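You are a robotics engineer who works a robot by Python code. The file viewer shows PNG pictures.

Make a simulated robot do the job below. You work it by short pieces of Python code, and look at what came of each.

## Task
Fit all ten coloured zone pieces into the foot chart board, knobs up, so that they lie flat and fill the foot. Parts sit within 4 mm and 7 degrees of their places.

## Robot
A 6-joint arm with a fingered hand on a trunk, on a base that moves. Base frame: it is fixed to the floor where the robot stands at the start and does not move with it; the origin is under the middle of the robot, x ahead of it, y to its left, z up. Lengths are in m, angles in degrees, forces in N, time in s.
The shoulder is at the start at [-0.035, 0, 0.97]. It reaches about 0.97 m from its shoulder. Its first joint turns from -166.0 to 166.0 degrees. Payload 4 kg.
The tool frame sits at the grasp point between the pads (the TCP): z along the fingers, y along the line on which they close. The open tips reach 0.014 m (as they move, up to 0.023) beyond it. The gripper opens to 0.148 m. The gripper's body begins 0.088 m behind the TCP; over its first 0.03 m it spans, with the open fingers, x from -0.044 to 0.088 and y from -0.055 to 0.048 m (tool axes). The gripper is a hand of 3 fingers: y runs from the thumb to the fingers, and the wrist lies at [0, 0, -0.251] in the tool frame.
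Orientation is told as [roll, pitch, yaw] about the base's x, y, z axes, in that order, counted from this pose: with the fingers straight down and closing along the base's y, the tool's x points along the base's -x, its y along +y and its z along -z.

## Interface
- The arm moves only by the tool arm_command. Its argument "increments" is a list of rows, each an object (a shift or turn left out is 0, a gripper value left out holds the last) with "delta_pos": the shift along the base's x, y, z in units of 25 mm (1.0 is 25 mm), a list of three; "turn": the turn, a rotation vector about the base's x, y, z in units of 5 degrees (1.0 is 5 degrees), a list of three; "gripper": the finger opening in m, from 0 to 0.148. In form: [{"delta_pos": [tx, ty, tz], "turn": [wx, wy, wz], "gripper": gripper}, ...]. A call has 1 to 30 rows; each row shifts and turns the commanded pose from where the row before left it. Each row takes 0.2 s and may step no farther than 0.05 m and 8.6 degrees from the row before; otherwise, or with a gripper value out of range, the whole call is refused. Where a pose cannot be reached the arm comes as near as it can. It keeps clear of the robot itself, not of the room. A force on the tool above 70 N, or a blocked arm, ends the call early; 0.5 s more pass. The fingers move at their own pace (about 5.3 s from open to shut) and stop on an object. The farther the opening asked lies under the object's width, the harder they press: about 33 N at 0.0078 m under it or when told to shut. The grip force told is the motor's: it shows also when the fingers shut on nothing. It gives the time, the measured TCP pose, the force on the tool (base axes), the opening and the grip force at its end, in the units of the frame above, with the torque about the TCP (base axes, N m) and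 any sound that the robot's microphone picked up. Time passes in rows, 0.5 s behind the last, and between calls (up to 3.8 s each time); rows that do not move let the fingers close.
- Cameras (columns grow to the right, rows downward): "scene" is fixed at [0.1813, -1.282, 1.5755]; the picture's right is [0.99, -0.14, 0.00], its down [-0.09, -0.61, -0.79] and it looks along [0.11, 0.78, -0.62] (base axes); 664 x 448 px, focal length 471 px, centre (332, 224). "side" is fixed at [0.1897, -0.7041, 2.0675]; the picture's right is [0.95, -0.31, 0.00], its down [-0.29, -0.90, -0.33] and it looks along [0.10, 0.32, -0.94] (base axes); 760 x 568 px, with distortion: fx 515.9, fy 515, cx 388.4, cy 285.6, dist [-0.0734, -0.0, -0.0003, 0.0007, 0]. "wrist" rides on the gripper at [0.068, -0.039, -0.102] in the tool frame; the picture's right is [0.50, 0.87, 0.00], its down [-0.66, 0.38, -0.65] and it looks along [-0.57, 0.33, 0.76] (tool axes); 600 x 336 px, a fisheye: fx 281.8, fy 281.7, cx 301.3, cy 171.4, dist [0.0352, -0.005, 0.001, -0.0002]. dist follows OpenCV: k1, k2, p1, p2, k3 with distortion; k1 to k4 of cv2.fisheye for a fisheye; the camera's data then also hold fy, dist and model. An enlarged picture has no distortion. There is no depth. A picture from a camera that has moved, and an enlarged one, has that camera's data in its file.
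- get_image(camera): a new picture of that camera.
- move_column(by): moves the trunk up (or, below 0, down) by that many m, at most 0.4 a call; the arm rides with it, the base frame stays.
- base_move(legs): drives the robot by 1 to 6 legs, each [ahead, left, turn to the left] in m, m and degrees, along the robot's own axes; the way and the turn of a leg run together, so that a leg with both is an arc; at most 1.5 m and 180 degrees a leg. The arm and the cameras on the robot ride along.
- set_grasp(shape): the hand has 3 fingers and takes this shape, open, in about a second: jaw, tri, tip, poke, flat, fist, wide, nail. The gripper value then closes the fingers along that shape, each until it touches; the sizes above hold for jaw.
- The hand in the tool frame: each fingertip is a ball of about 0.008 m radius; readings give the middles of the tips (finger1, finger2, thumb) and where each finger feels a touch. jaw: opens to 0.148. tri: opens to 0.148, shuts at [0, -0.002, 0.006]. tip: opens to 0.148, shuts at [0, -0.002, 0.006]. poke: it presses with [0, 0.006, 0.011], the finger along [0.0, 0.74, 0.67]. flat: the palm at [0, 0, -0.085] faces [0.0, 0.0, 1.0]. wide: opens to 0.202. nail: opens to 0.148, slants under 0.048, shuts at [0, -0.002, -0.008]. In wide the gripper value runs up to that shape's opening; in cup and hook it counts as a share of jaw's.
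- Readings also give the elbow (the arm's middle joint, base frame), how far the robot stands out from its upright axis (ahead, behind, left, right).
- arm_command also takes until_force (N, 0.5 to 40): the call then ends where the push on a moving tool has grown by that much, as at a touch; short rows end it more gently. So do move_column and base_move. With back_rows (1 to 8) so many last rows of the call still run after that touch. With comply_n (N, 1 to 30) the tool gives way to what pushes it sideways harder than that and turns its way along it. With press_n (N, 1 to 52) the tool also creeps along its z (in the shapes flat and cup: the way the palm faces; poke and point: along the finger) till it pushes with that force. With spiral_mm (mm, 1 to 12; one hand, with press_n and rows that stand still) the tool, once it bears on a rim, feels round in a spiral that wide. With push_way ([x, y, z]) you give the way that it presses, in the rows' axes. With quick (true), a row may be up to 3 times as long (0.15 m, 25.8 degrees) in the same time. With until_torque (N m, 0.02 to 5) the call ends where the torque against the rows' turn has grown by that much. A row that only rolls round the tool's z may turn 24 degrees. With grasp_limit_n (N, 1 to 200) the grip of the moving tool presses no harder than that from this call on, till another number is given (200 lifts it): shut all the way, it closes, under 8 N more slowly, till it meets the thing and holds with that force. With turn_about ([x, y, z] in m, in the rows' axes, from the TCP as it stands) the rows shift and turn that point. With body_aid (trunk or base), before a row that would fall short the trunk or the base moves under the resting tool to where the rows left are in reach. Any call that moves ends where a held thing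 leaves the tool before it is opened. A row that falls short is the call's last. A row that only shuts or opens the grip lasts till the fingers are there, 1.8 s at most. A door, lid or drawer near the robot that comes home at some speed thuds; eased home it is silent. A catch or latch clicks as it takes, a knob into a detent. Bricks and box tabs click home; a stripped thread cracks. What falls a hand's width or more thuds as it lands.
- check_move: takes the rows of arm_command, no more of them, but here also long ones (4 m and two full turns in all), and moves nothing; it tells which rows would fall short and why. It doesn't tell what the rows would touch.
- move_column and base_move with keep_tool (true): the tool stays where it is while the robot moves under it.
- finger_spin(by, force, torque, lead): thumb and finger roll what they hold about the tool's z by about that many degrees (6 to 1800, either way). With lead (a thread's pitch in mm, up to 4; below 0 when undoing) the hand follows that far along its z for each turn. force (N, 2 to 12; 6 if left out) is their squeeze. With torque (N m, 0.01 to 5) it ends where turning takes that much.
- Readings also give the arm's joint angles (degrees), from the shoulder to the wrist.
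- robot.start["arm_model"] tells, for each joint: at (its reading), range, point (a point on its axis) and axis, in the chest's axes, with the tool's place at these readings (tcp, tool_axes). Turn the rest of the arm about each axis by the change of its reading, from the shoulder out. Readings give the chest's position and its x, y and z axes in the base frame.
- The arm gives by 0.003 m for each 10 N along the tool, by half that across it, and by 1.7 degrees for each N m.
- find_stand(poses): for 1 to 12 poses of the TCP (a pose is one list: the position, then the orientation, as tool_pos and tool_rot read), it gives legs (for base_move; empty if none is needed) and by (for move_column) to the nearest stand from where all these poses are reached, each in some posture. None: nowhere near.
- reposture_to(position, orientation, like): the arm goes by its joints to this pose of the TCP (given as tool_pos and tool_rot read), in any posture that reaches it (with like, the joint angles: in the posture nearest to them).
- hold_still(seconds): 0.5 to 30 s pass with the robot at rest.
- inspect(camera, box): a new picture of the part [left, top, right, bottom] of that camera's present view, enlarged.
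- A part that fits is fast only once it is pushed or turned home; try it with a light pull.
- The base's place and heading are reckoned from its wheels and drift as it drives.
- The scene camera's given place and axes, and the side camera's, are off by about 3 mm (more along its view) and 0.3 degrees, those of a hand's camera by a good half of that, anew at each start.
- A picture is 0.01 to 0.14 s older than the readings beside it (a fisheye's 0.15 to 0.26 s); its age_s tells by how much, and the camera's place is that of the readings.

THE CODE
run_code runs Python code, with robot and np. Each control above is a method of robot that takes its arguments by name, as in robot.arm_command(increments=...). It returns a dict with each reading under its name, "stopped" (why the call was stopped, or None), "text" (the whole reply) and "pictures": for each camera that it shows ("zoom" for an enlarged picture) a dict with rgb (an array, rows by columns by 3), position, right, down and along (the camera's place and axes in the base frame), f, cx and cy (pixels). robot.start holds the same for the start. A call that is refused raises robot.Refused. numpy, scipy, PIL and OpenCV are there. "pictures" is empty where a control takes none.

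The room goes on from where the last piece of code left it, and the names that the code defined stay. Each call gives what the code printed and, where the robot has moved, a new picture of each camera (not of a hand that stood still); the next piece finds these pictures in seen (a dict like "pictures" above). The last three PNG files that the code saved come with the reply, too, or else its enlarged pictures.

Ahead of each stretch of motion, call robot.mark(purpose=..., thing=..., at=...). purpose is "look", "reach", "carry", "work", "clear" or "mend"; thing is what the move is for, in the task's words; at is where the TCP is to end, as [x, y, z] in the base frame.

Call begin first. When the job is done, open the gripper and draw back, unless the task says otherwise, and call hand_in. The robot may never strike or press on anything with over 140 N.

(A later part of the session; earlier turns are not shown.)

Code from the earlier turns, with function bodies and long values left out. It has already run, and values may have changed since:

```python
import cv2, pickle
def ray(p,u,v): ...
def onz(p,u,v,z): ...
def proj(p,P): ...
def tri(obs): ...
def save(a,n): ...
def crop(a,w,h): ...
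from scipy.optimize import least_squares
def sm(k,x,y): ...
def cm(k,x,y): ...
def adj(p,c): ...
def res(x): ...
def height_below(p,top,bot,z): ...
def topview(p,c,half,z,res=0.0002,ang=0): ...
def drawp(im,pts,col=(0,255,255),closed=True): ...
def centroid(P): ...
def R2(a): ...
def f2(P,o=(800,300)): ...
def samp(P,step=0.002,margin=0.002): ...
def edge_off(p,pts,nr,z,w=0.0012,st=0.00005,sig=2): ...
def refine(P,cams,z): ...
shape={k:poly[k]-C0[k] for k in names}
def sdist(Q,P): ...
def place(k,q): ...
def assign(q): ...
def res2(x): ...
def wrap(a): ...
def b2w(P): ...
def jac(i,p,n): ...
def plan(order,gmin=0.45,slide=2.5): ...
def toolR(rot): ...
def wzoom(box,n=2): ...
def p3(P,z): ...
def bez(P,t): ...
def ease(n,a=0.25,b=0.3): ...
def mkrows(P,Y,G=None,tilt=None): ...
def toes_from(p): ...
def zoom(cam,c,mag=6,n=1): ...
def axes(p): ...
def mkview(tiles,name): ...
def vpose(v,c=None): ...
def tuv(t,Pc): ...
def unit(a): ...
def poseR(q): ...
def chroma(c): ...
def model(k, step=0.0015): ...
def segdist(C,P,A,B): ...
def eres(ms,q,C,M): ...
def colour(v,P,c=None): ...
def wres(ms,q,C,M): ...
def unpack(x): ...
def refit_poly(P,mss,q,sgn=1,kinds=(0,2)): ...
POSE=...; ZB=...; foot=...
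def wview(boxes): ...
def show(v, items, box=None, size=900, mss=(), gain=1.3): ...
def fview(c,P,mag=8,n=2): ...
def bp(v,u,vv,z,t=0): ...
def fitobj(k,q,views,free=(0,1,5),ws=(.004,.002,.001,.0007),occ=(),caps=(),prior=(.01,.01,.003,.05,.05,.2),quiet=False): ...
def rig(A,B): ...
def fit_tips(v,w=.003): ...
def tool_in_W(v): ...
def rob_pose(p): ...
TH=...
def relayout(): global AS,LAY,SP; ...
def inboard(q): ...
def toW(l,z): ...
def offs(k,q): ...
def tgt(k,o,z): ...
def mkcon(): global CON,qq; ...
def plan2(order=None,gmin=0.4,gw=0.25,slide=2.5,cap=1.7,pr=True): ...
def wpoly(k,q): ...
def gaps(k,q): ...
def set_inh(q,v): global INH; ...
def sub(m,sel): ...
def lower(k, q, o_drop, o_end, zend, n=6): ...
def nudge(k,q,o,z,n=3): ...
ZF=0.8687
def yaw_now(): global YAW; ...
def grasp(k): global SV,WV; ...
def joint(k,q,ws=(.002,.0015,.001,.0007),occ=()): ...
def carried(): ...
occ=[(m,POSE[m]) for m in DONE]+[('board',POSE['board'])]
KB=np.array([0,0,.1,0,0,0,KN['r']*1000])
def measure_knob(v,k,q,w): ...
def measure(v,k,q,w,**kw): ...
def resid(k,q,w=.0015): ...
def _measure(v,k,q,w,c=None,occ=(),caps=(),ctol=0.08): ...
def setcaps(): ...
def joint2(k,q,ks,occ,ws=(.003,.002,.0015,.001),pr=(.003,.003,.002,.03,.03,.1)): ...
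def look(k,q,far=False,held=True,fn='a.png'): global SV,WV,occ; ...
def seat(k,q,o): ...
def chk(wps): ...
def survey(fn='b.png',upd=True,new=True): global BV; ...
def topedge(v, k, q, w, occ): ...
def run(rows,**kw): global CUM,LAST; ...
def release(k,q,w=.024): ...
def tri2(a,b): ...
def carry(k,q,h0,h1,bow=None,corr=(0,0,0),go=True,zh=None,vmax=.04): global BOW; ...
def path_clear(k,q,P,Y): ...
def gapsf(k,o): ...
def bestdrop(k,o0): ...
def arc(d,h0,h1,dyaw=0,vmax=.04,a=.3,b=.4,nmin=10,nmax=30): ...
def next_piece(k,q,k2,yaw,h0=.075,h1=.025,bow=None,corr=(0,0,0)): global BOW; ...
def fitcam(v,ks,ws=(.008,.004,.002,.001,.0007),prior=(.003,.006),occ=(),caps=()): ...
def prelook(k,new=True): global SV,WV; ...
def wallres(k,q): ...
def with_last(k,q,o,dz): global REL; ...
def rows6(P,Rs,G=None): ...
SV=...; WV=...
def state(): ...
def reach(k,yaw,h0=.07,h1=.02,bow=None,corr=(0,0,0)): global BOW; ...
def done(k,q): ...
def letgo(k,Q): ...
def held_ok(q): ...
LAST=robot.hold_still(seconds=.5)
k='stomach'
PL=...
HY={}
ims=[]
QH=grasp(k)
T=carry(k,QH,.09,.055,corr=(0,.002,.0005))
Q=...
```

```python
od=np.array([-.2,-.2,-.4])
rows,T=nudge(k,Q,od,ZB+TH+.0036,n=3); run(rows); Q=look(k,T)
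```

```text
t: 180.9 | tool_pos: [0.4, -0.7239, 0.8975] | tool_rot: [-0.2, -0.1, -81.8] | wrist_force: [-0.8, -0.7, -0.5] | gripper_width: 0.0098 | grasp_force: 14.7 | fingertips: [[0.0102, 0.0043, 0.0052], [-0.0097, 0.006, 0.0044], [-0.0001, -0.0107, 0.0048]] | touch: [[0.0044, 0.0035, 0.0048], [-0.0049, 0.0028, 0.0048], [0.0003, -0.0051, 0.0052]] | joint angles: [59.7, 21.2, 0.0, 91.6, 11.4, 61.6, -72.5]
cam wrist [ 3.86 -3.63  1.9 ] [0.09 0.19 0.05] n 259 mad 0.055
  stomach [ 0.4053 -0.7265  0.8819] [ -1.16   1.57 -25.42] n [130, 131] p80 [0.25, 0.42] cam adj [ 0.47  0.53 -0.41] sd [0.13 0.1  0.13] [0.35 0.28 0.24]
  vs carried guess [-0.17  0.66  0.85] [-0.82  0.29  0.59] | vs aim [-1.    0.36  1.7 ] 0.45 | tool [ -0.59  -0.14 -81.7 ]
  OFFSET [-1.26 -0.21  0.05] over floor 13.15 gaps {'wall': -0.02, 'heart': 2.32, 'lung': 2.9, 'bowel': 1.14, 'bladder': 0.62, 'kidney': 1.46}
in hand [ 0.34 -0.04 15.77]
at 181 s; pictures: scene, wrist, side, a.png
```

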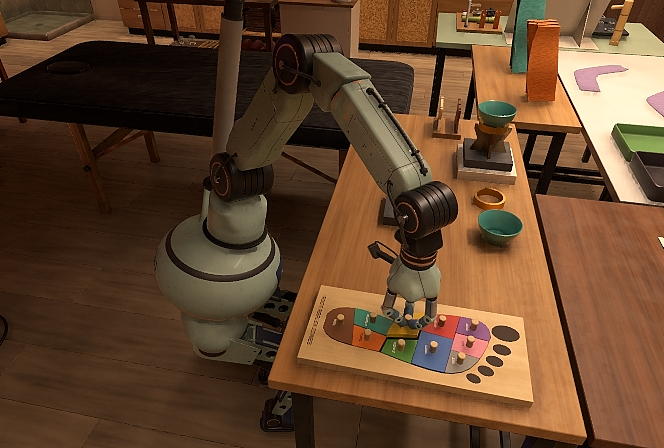

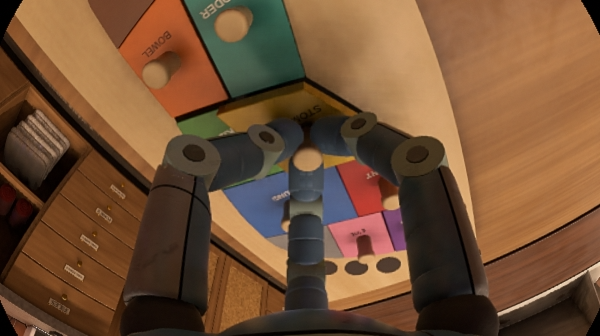

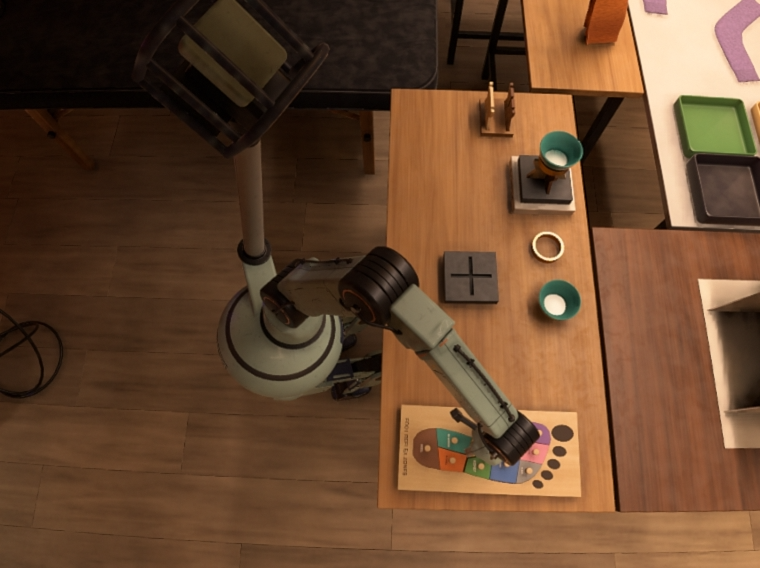

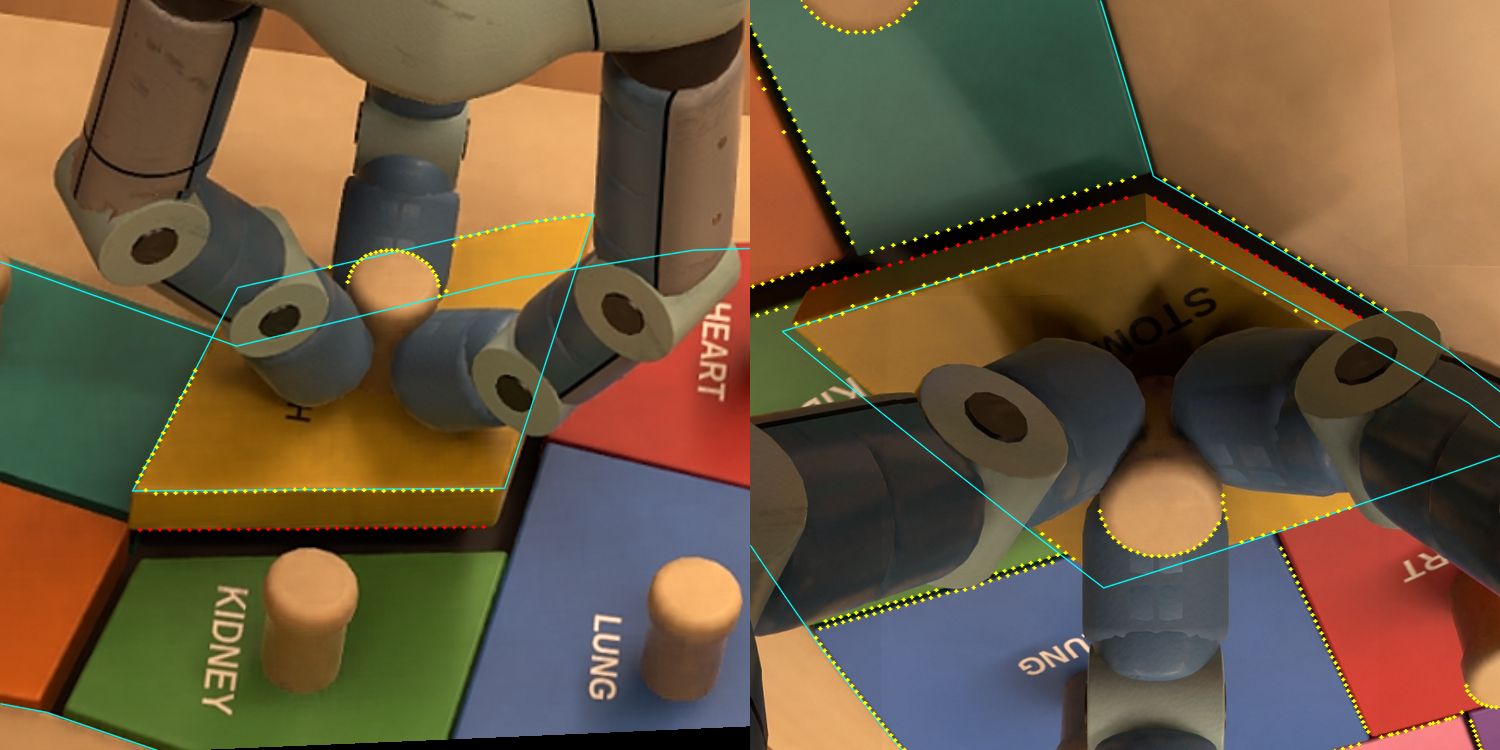

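```python
SH0=shape[k].copy()
def fitshape(k,q,views,ws=(.002,.0015,.001),sp=.0007):
    q0=q.copy();setcaps()
    for w in ws:
        Pv=shape[k].copy();a,n,idx=samp(Pv,.0015,.002);E=np.roll(Pv,-1,0)-Pv
        fr=((a-Pv[idx])*E[idx]).sum(1)/(E[idx]**2).sum(1)
        mss=[measure(v,k,q,w,occ=occ) for v in views]
        def f(x):
            V=x[6:].reshape(-1,2);pts=V[idx]+fr[:,None]*(np.roll(V,-1,0)-V)[idx];out=[]
            for m in mss:
                m2=dict(m);Pl=m['Pl'].copy();e=m['K']<3;Pl[e,:2]=pts[m['i'][e]%len(a)];m2['Pl']=Pl;out.append(wres(m2,x[:6],*vpose(m['v'])))
            return np.concatenate(out+[((V-SH0)/sp*3).ravel(),(x[:6]-q0)/np.array([.003,.003,.003,.03,.03,.1])*3])
        so=least_squares(f,np.r_[q,Pv.ravel()],x_scale=[1e-3]*3+[.02]*3+[1e-3]*Pv.size,loss='soft_l1',f_scale=1.5)
        q=so.x[:6];shape[k]=so.x[6:].reshape(-1,2)
    print('dV',((shape[k]-SH0)*1000).round(2).tolist(),'p80',[round(float(np.percentile(np.abs(eres(m,q,*vpose(m['v']))-KB[m['K']]),80)),2) for m in mss])
    print(q[:3],np.degrees(q[3:]).round(2),offs(k,q).round(2),'over floor',round((q[2]-ZF)*1000,2),gaps(k,q))
    qb=q.copy();qb[:3]+=poseR(q)@[0,0,-TH];print('bottom gaps',gaps(k,qb))
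    bx=q[:3]+np.array([[1,0,0],[-1,0,0],[0,1,0],[0,-1,0]])*.047
    save(np.hstack([show(v,[(k,q),('board',POSE['board'])],box=bx,mss=mss,size=800,gain=1.6) for v in views]),'a.png')
    return q
Q2=fitshape(k,Q,[SV,WV])
```

```text
dV [[-0.17, -0.09], [-0.28, 0.29], [0.45, 0.34], [0.49, -0.35], [0.18, -0.41]] p80 [0.1, 0.16]
[ 0.4053 -0.7263  0.8818] [ -0.29   1.15 -26.01] [-1.32  0.01 -0.55] over floor 13.08 {'wall': 0.5, 'heart': 2.4, 'lung': 3.19, 'bowel': 1.04, 'bladder': 0.89, 'kidney': 2.14}
bottom gaps {'wall': 0.54, 'heart': 2.54, 'lung': 3.33, 'bowel': 0.91, 'bladder': 0.77, 'kidney': 2.07}
at 181 s; pictures: a.png
```

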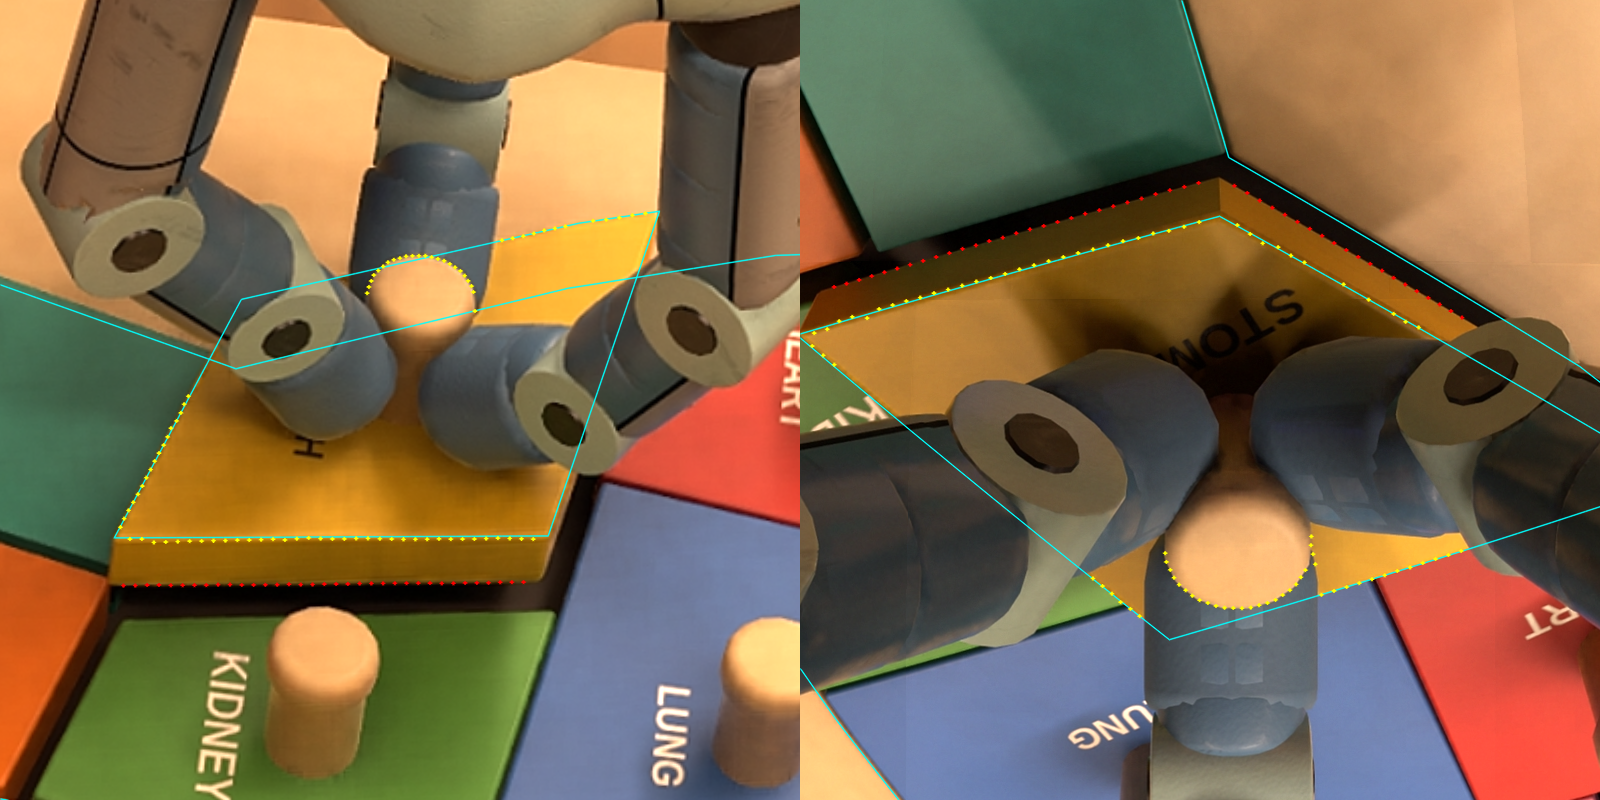

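```python
Q=Q2;set_inh(Q,WV)
od=bestdrop(k,np.array([-.5,-.4,-.5]))
o0=offs(k,Q);od=o0+(od-o0)*np.array([.8,.8,0])
rows,T=lower(k,Q,od,od,ZF+.0017,n=9); run(rows,until_force=5); Q=look(k,T)
```

```text
in hand [ 0.57  0.02 15.84]
best drop [-0.56 -0.63 -0.59] {'wall': 1.41, 'heart': 1.51, 'lung': 2.33, 'bowel': 1.91, 'bladder': 1.77, 'kidney': 1.35}
t: 183.0 | tool_pos: [0.3999, -0.7255, 0.8867] | tool_rot: [-0.2, 0.0, -81.8] | wrist_force: [0.2, 0.7, -0.7] | gripper_width: 0.0098 | grasp_force: 15.2 | fingertips: [[0.0096, 0.0067, 0.0049], [-0.0095, 0.0062, 0.0048], [-0.0001, -0.0107, 0.0048]] | touch: [[0.0048, 0.0038, 0.0049], [-0.0045, 0.0029, 0.0049], [0.0002, -0.0052, 0.0053]] | joint angles: [59.4, 22.1, 0.0, 92.1, 11.6, 60.3, -72.5]
cam wrist [ 2.35 -1.91  0.05] [0.11 0.16 0.12] n 244 mad 0.055
  stomach [ 0.4066 -0.7267  0.8693] [ -0.16   1.   -25.86] n [74, 86] p80 [0.14, 0.2] cam adj [ 0.31  0.51 -0.64] sd [0.13 0.1  0.12] [0.34 0.32 0.32]
  vs carried guess [ 0.57 -0.27 -0.83] [-0.06 -0.08  0.08] | vs aim [ 0.92  0.28 -1.13] 0.15 | tool [ -0.54  -0.16 -81.66]
  OFFSET [ 0.05  0.08 -0.4 ] over floor 0.57 gaps {'wall': 0.83, 'heart': 1.17, 'lung': 1.87, 'bowel': 2.45, 'bladder': 2.29, 'kidney': 1.98}
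in hand [ 0.21  0.29 16.24]
at 183 s; pictures: scene, wrist, side, a.png
```

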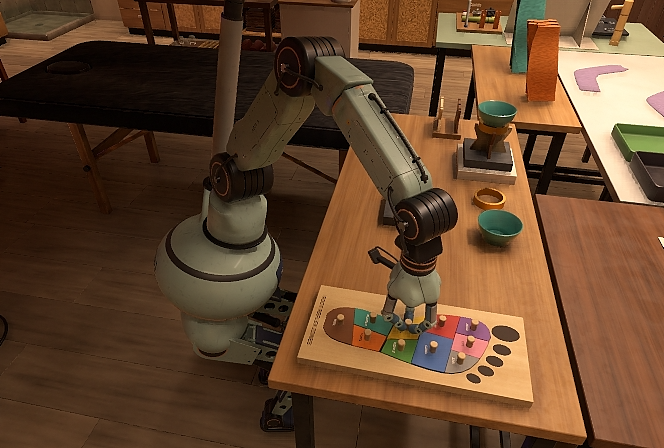

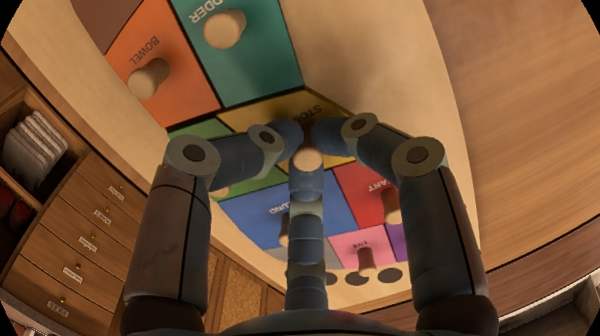

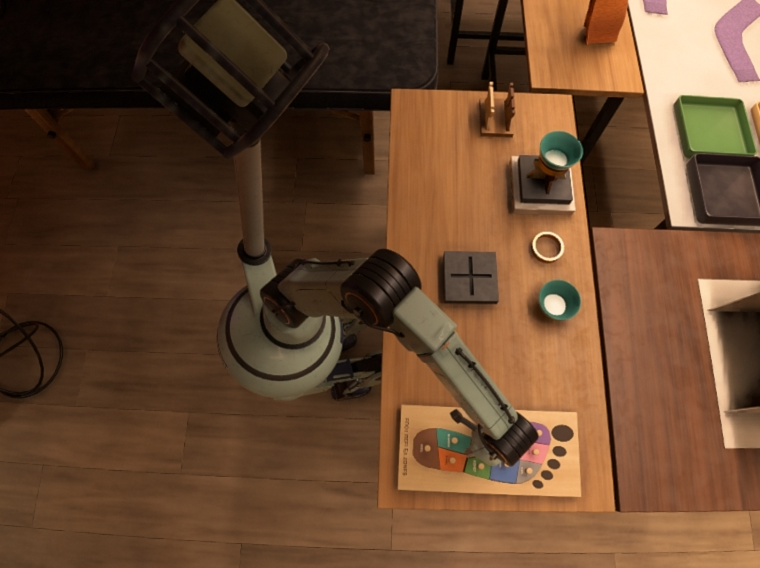

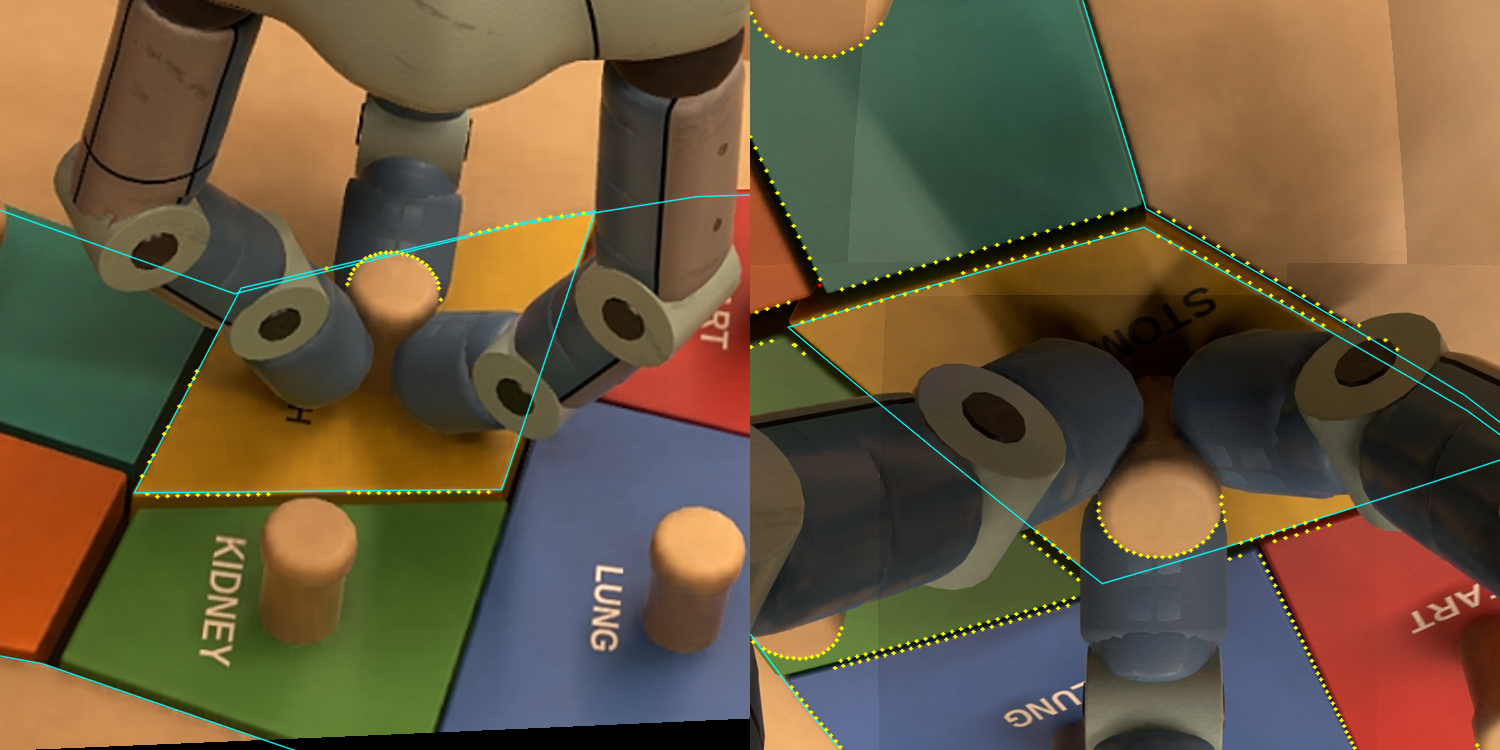

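```python
Q=letgo(k,Q)
LAST=robot.hold_still(seconds=.5);ft=np.array(LAST['fingertips']);print(ft,LAST['wrist_force'])
```

```text
t: 184.3 | tool_pos: [0.4008, -0.7252, 0.8875] | tool_rot: [-0.2, 0.0, -81.8] | wrist_force: [1.1, 1.2, 2.8] | mean force: [-0.03, -0.01, 1.06] | gripper_width: 0.0269 | grasp_force: 0.1 | fingertips: [[0.0199, 0.0112, 0.0058], [-0.0176, 0.0114, 0.0067], [0.0001, -0.0205, 0.0057]] | touch: [[0.018, 0.012, 0.0148], -, -] | joint angles: [59.5, 22.0, 0.0, 92.0, 11.6, 60.4, -72.6]
cam wrist [ 3.38 -1.36  0.65] [-0.01  0.2   0.1 ] n 211 mad 0.078
  stomach [ 0.407  -0.7266  0.8687] [ -0.09   0.36 -26.19] n [84, 88] p80 [0.15, 0.3] cam adj [ 0.24  0.34 -0.49] sd [0.1  0.09 0.12] [0.31 0.22 0.2 ]
  vs carried guess [ 0.4   0.16 -0.  ] [-0.09  0.36 -0.33] | vs aim [ 0.4   0.16 -0.  ] -0.33 | tool [ -0.53  -0.19 -81.68]
  OFFSET [ 0.37  0.37 -0.73] over floor -0.0 gaps {'wall': 0.93, 'heart': 0.65, 'lung': 1.58, 'bowel': 2.46, 'bladder': 2.33, 'kidney': 2.11}
[[ 0.0174  0.0098  0.0063]
 [-0.0196  0.0116  0.0062]
 [ 0.0001 -0.0205  0.0057]] [1.0, 0.6, 2.8]
at 185 s; pictures: scene, wrist, side, a.png
```

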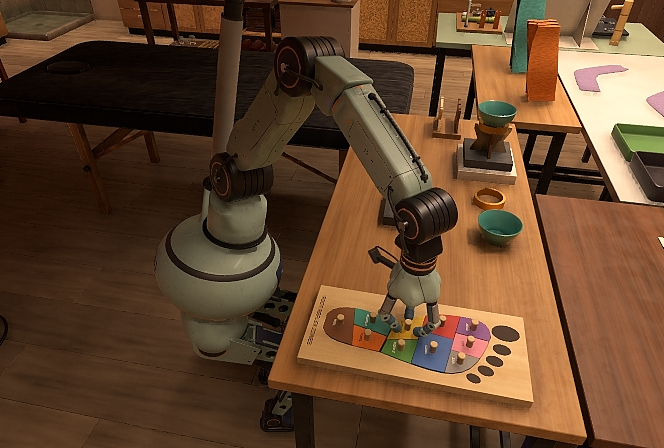

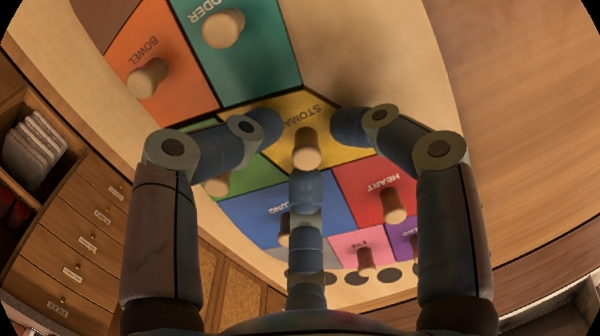

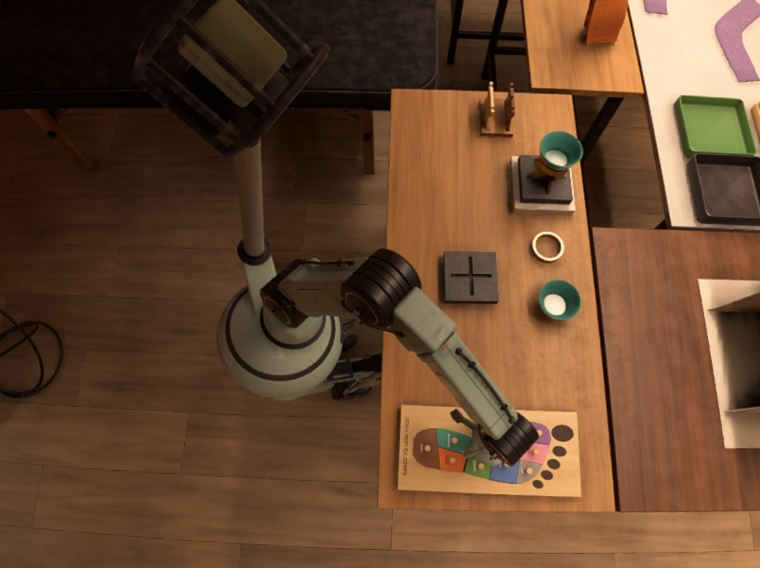

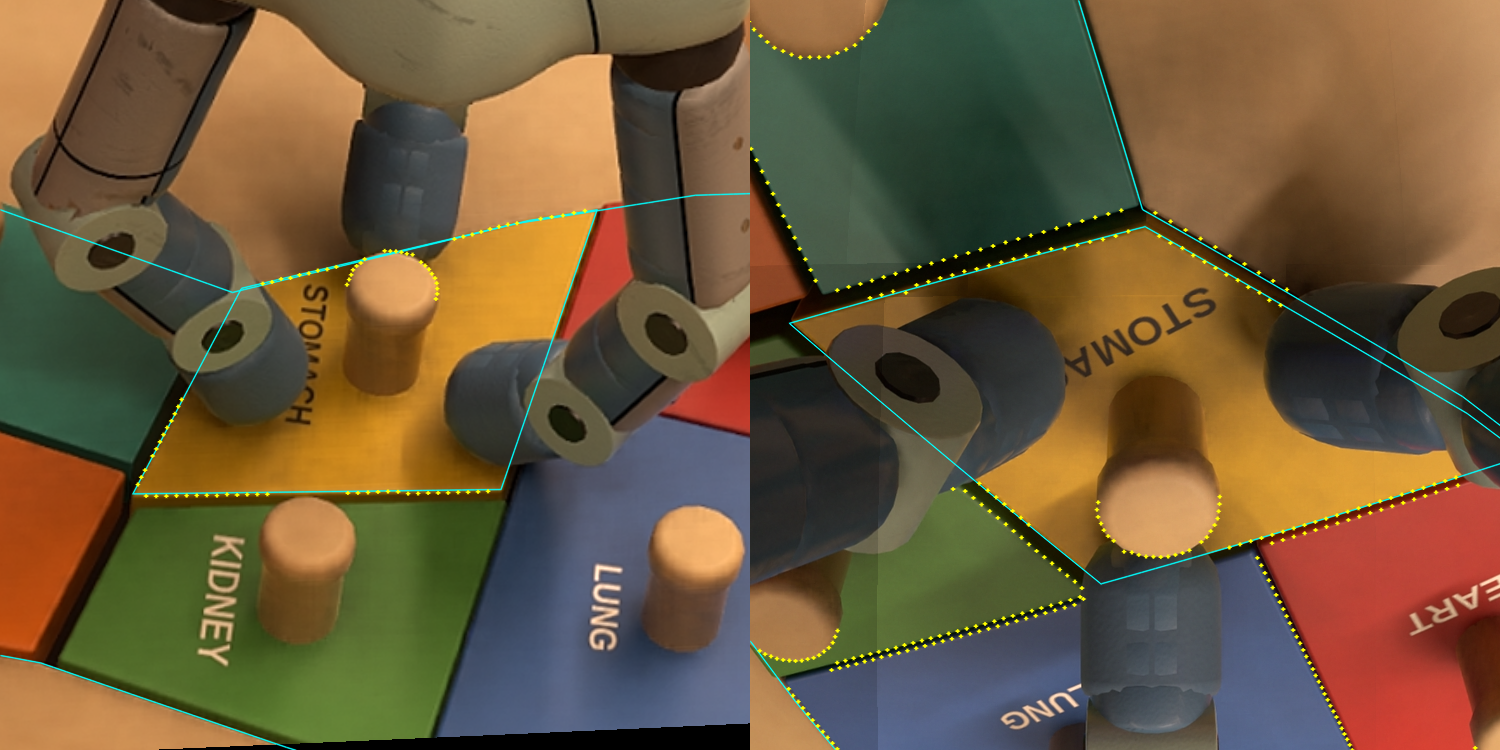

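```python
done(k,Q)
d=np.array([.03,.19,.15]);s=np.r_[0,ease(14,.35,.35)]
B=[np.zeros(3),np.array([0,0,.11]),np.array([.005,.03,.15]),d]
P=np.array([(1-t)**3*B[0]+3*t*(1-t)**2*B[1]+3*t*t*(1-t)*B[2]+t**3*B[3] for t in s])
G=[.07 if p[2]>.06 else None for p in P[:-1]]
print((P*1000).round(0).tolist(),G)
rows=mkrows(P,np.zeros(len(P)),G);ck=robot.check_move(increments=rows)['text'];print(ck)
if ck.startswith('every'):
    robot.mark(purpose='clear',thing='foot chart board',at=[float(a) for a in LAST['tool_pos']+d])
    run(rows);survey()
```

```text
[[0.0, 0.0, 0.0], [0.0, 0.0, 4.0], [0.0, 0.0, 14.0], [0.0, 1.0, 31.0], [1.0, 3.0, 53.0], [2.0, 9.0, 77.0], [3.0, 20.0, 99.0], [6.0, 35.0, 116.0], [9.0, 56.0, 130.0], [13.0, 84.0, 140.0], [18.0, 116.0, 146.0], [23.0, 145.0, 149.0], [27.0, 169.0, 150.0], [29.0, 185.0, 150.0], [30.0, 190.0, 150.0]] [None, None, None, None, None, 0.07, 0.07, 0.07, 0.07, 0.07, 0.07, 0.07, 0.07, 0.07]
every row is in reach
fingertips at the last pose, as now bent (base frame): [[0.438, -0.516, 1.03], [0.444, -0.553, 1.03], [0.409, -0.538, 1.03]]
t: 187.9 | tool_pos: [0.4324, -0.5362, 1.0364] | tool_rot: [-0.2, -0.2, -81.7] | wrist_force: [0.0, 0.5, -0.7] | gripper_width: 0.0687 | grasp_force: 0.0 | fingertips: [[0.0371, 0.021, 0.0048], [-0.0368, 0.021, 0.006], [-0.0001, -0.0427, 0.0061]] | joint angles: [43.6, -4.5, 0.0, 100.4, 8.1, 75.5, -52.9]
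board shift [-0.    0.04] -0.008 [507, 496]
  head offset [ 0.17  0.52 -0.39] was [ 0.16  0.53 -0.4 ] n [82, 101] res 0.05 0.2 z -0.06 tilt [ 0.2 -0.1]
  pink offset [0.05 0.17 0.08] was [0.05 0.16 0.08] n [90, 92] res 0.0 0.09 z 0.03 tilt [0.  0.1]
  ear offset [0.35 0.42 0.28] was [0.35 0.43 0.27] n [84, 84] res 0.0 0.1 z 0.09 tilt [0.6 0.2]
  heart offset [ 0.55  0.82 -0.25] was [ 0.4   0.82 -0.43] n [126, 131] res -0.18 0.2 z -0.02 tilt [-0.1  0.4]
  lung offset [1.   1.13 0.31] was [0.99 1.12 0.34] n [164, 164] res -0.05 0.18 z 0.24 tilt [0.4 0.6]
  heel offset [-0.75  0.44 -0.44] was [-0.74  0.45 -0.46] n [135, 135] res -0.1 0.21 z 0.32 tilt [-0.2  0. ]
  bowel offset [-1.54 -0.12 -0.25] was [-1.54 -0.12 -0.24] n [111, 122] res -0.25 0.14 z 0.17 tilt [-1.2  0.7]
  bladder offset [-0.87  0.32  0.1 ] was [-0.88  0.3   0.11] n [114, 132] res 0.05 0.18 z 0.43 tilt [ 0.2 -0.1]
  kidney offset [ 1.16 -0.17 -0.08] was [ 1.17 -0.24 -0.11] n [107, 118] res -0.0 0.1 z -0.03 tilt [0.1 0.2]
  stomach offset [ 0.32  0.11 -0.68] was [ 0.37  0.37 -0.73] n [90, 131] res 0.1 0.15 z 0.34 tilt [0.2 0.3]
at 188 s; pictures: scene, wrist, side, b.png
```

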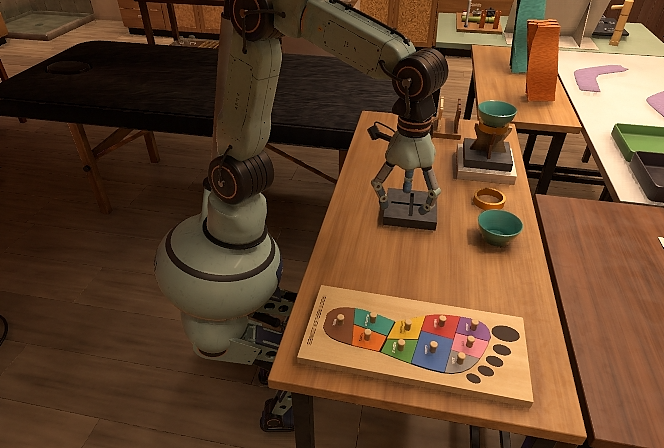

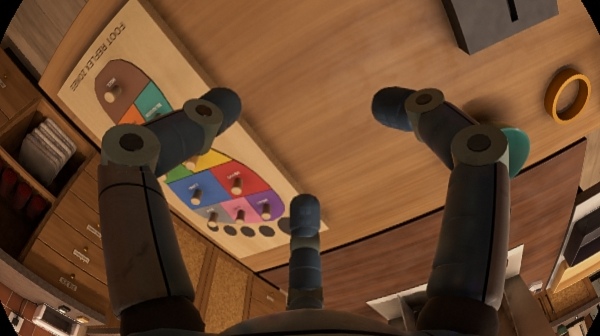

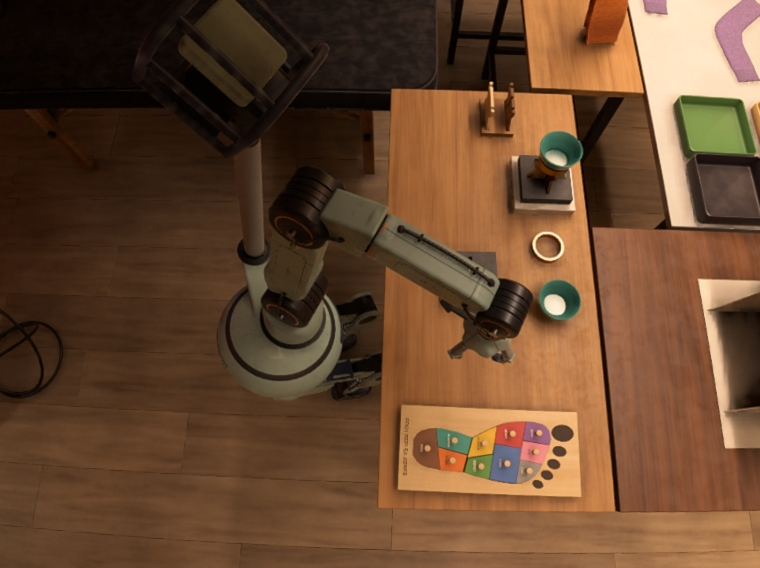

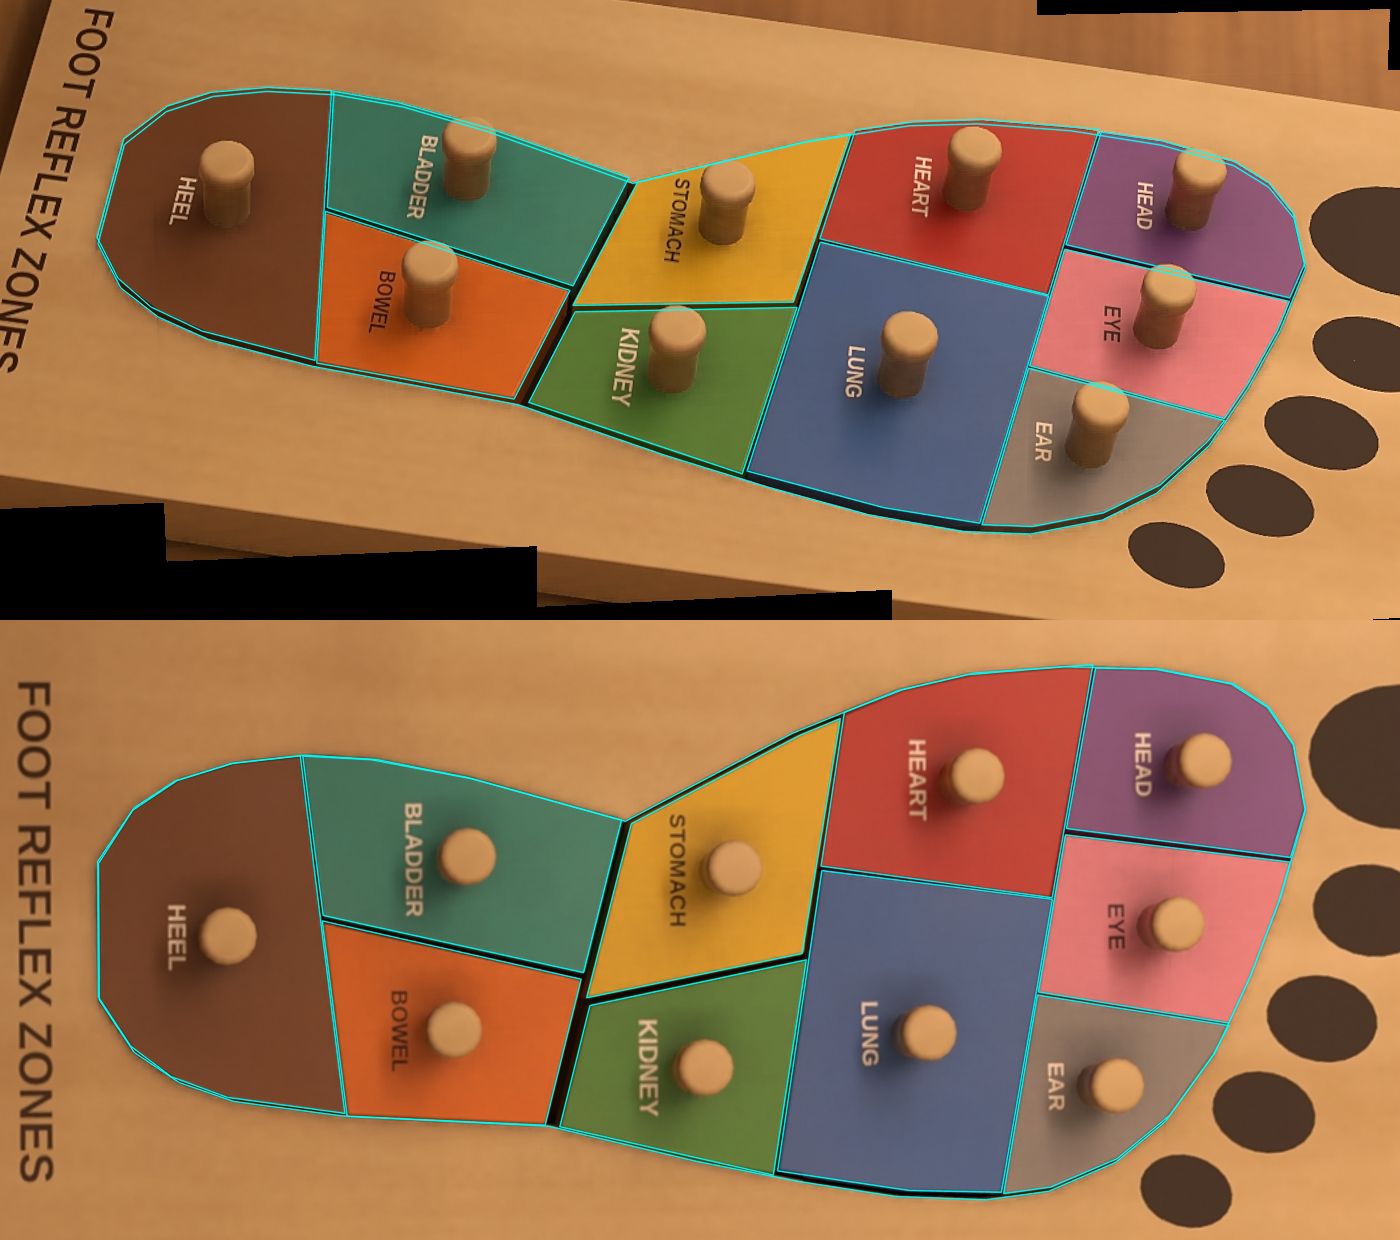

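```python
save(crop(show(BV[0],[],box=p3(b2w(foot),ZB),size=1600,gain=1.2),1600,700),'a.png')
rowsI=[]
for c in('scene','side'):
    a=np.asarray(robot.start['pictures'][c]['rgb']);b=np.asarray(robot.get_image(camera=c)['pictures'][c]['rgb'])
    im=np.hstack([a,b]);rowsI.append(cv2.resize(im,(1520,int(im.shape[0]*1520/im.shape[1]))))
save(np.vstack(rowsI).astype(np.uint8),'b.png')
```

```text
at 188 s; pictures: a.png, b.png
```

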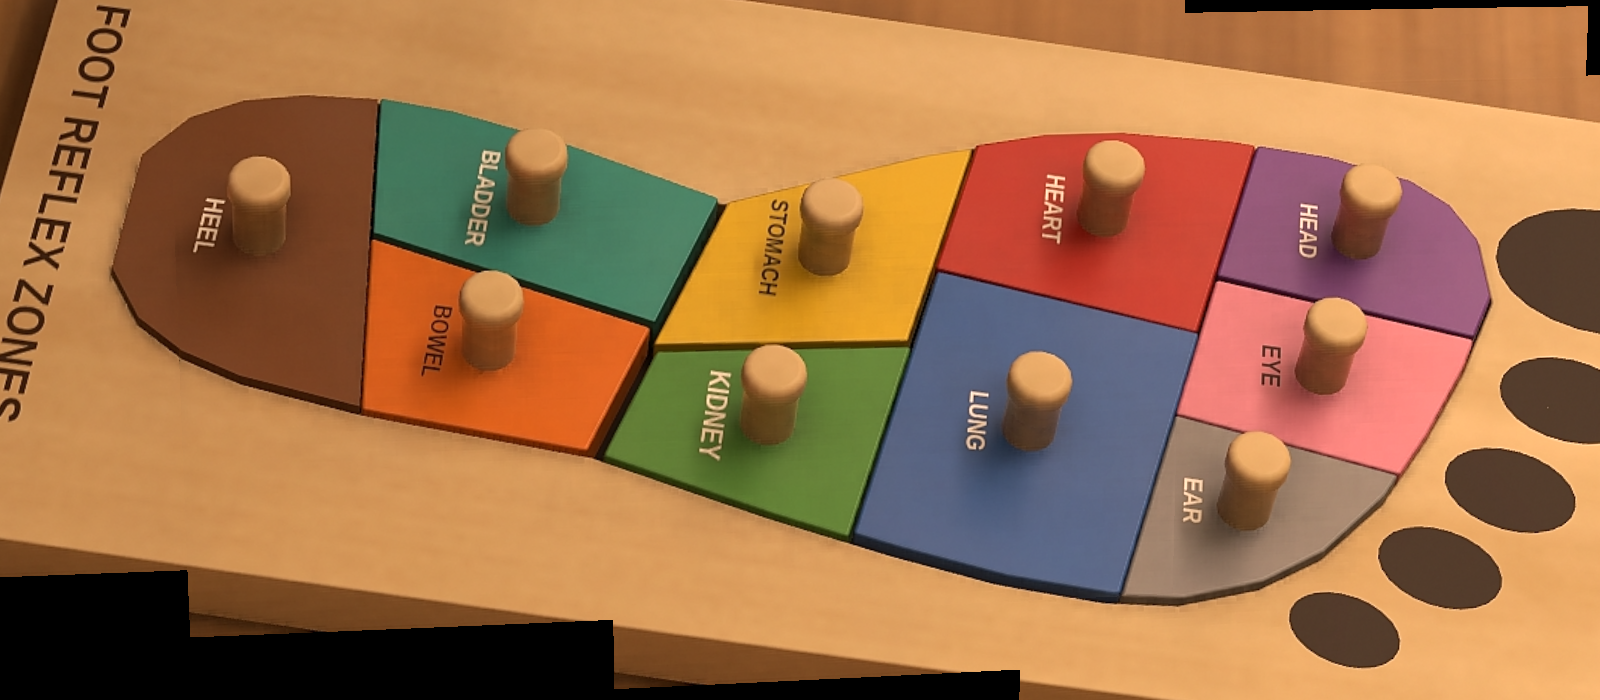

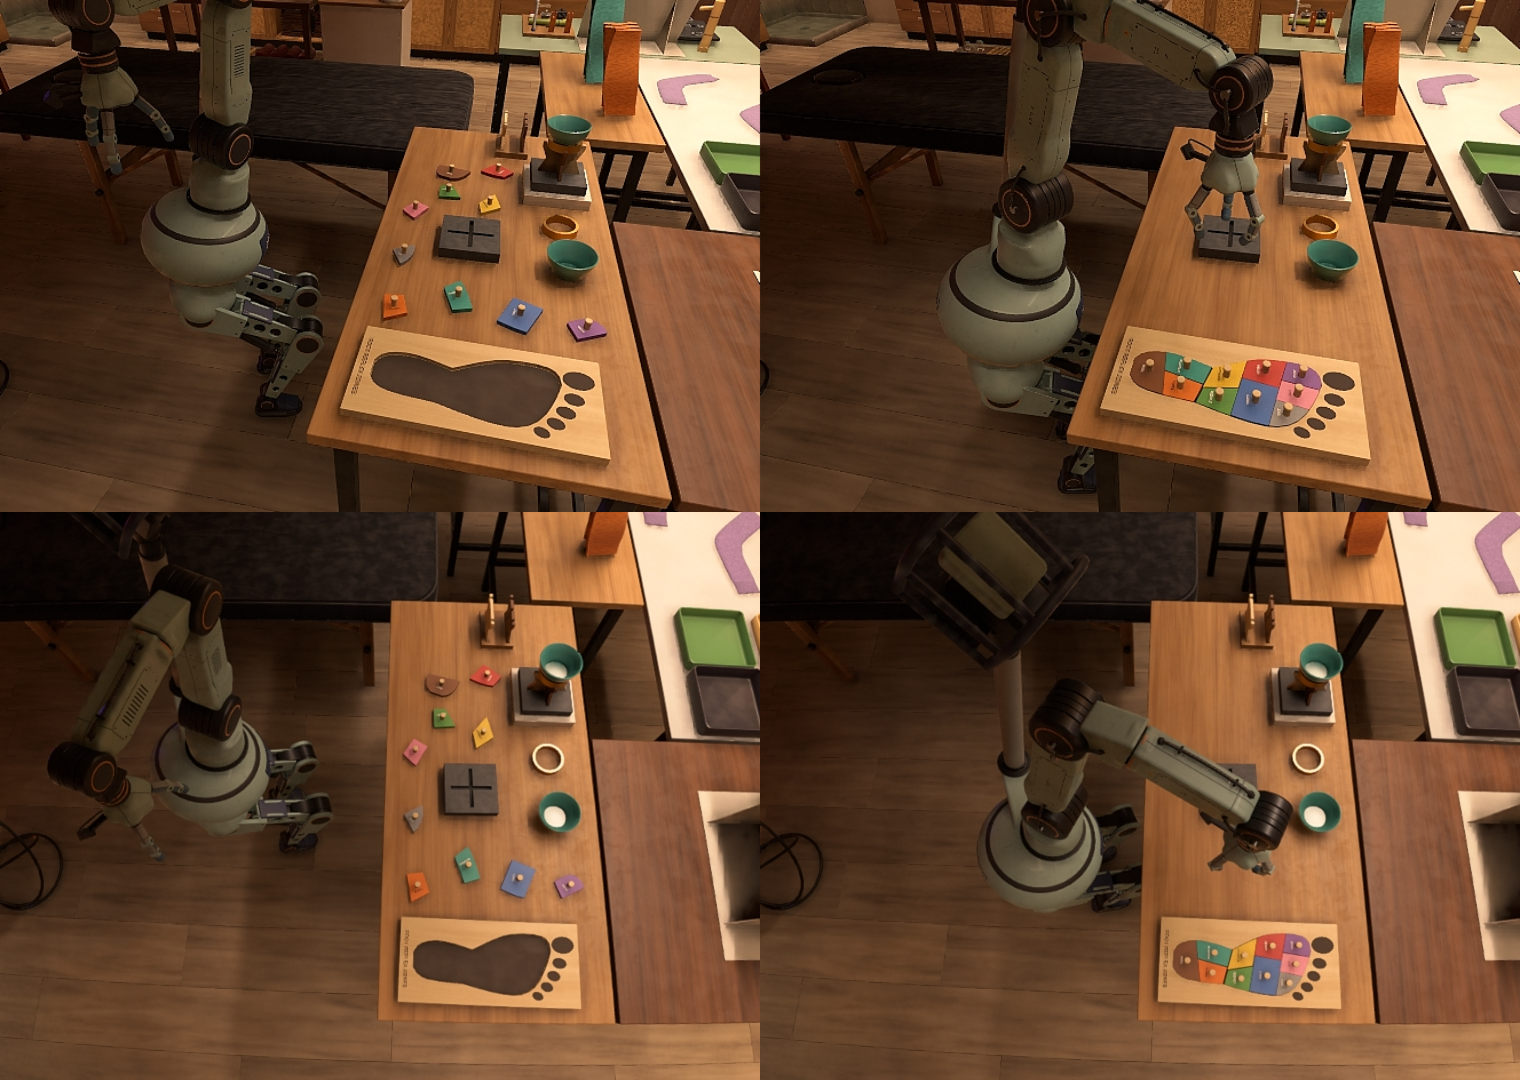

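Request:
hand_in()

```text
Handed in.
```

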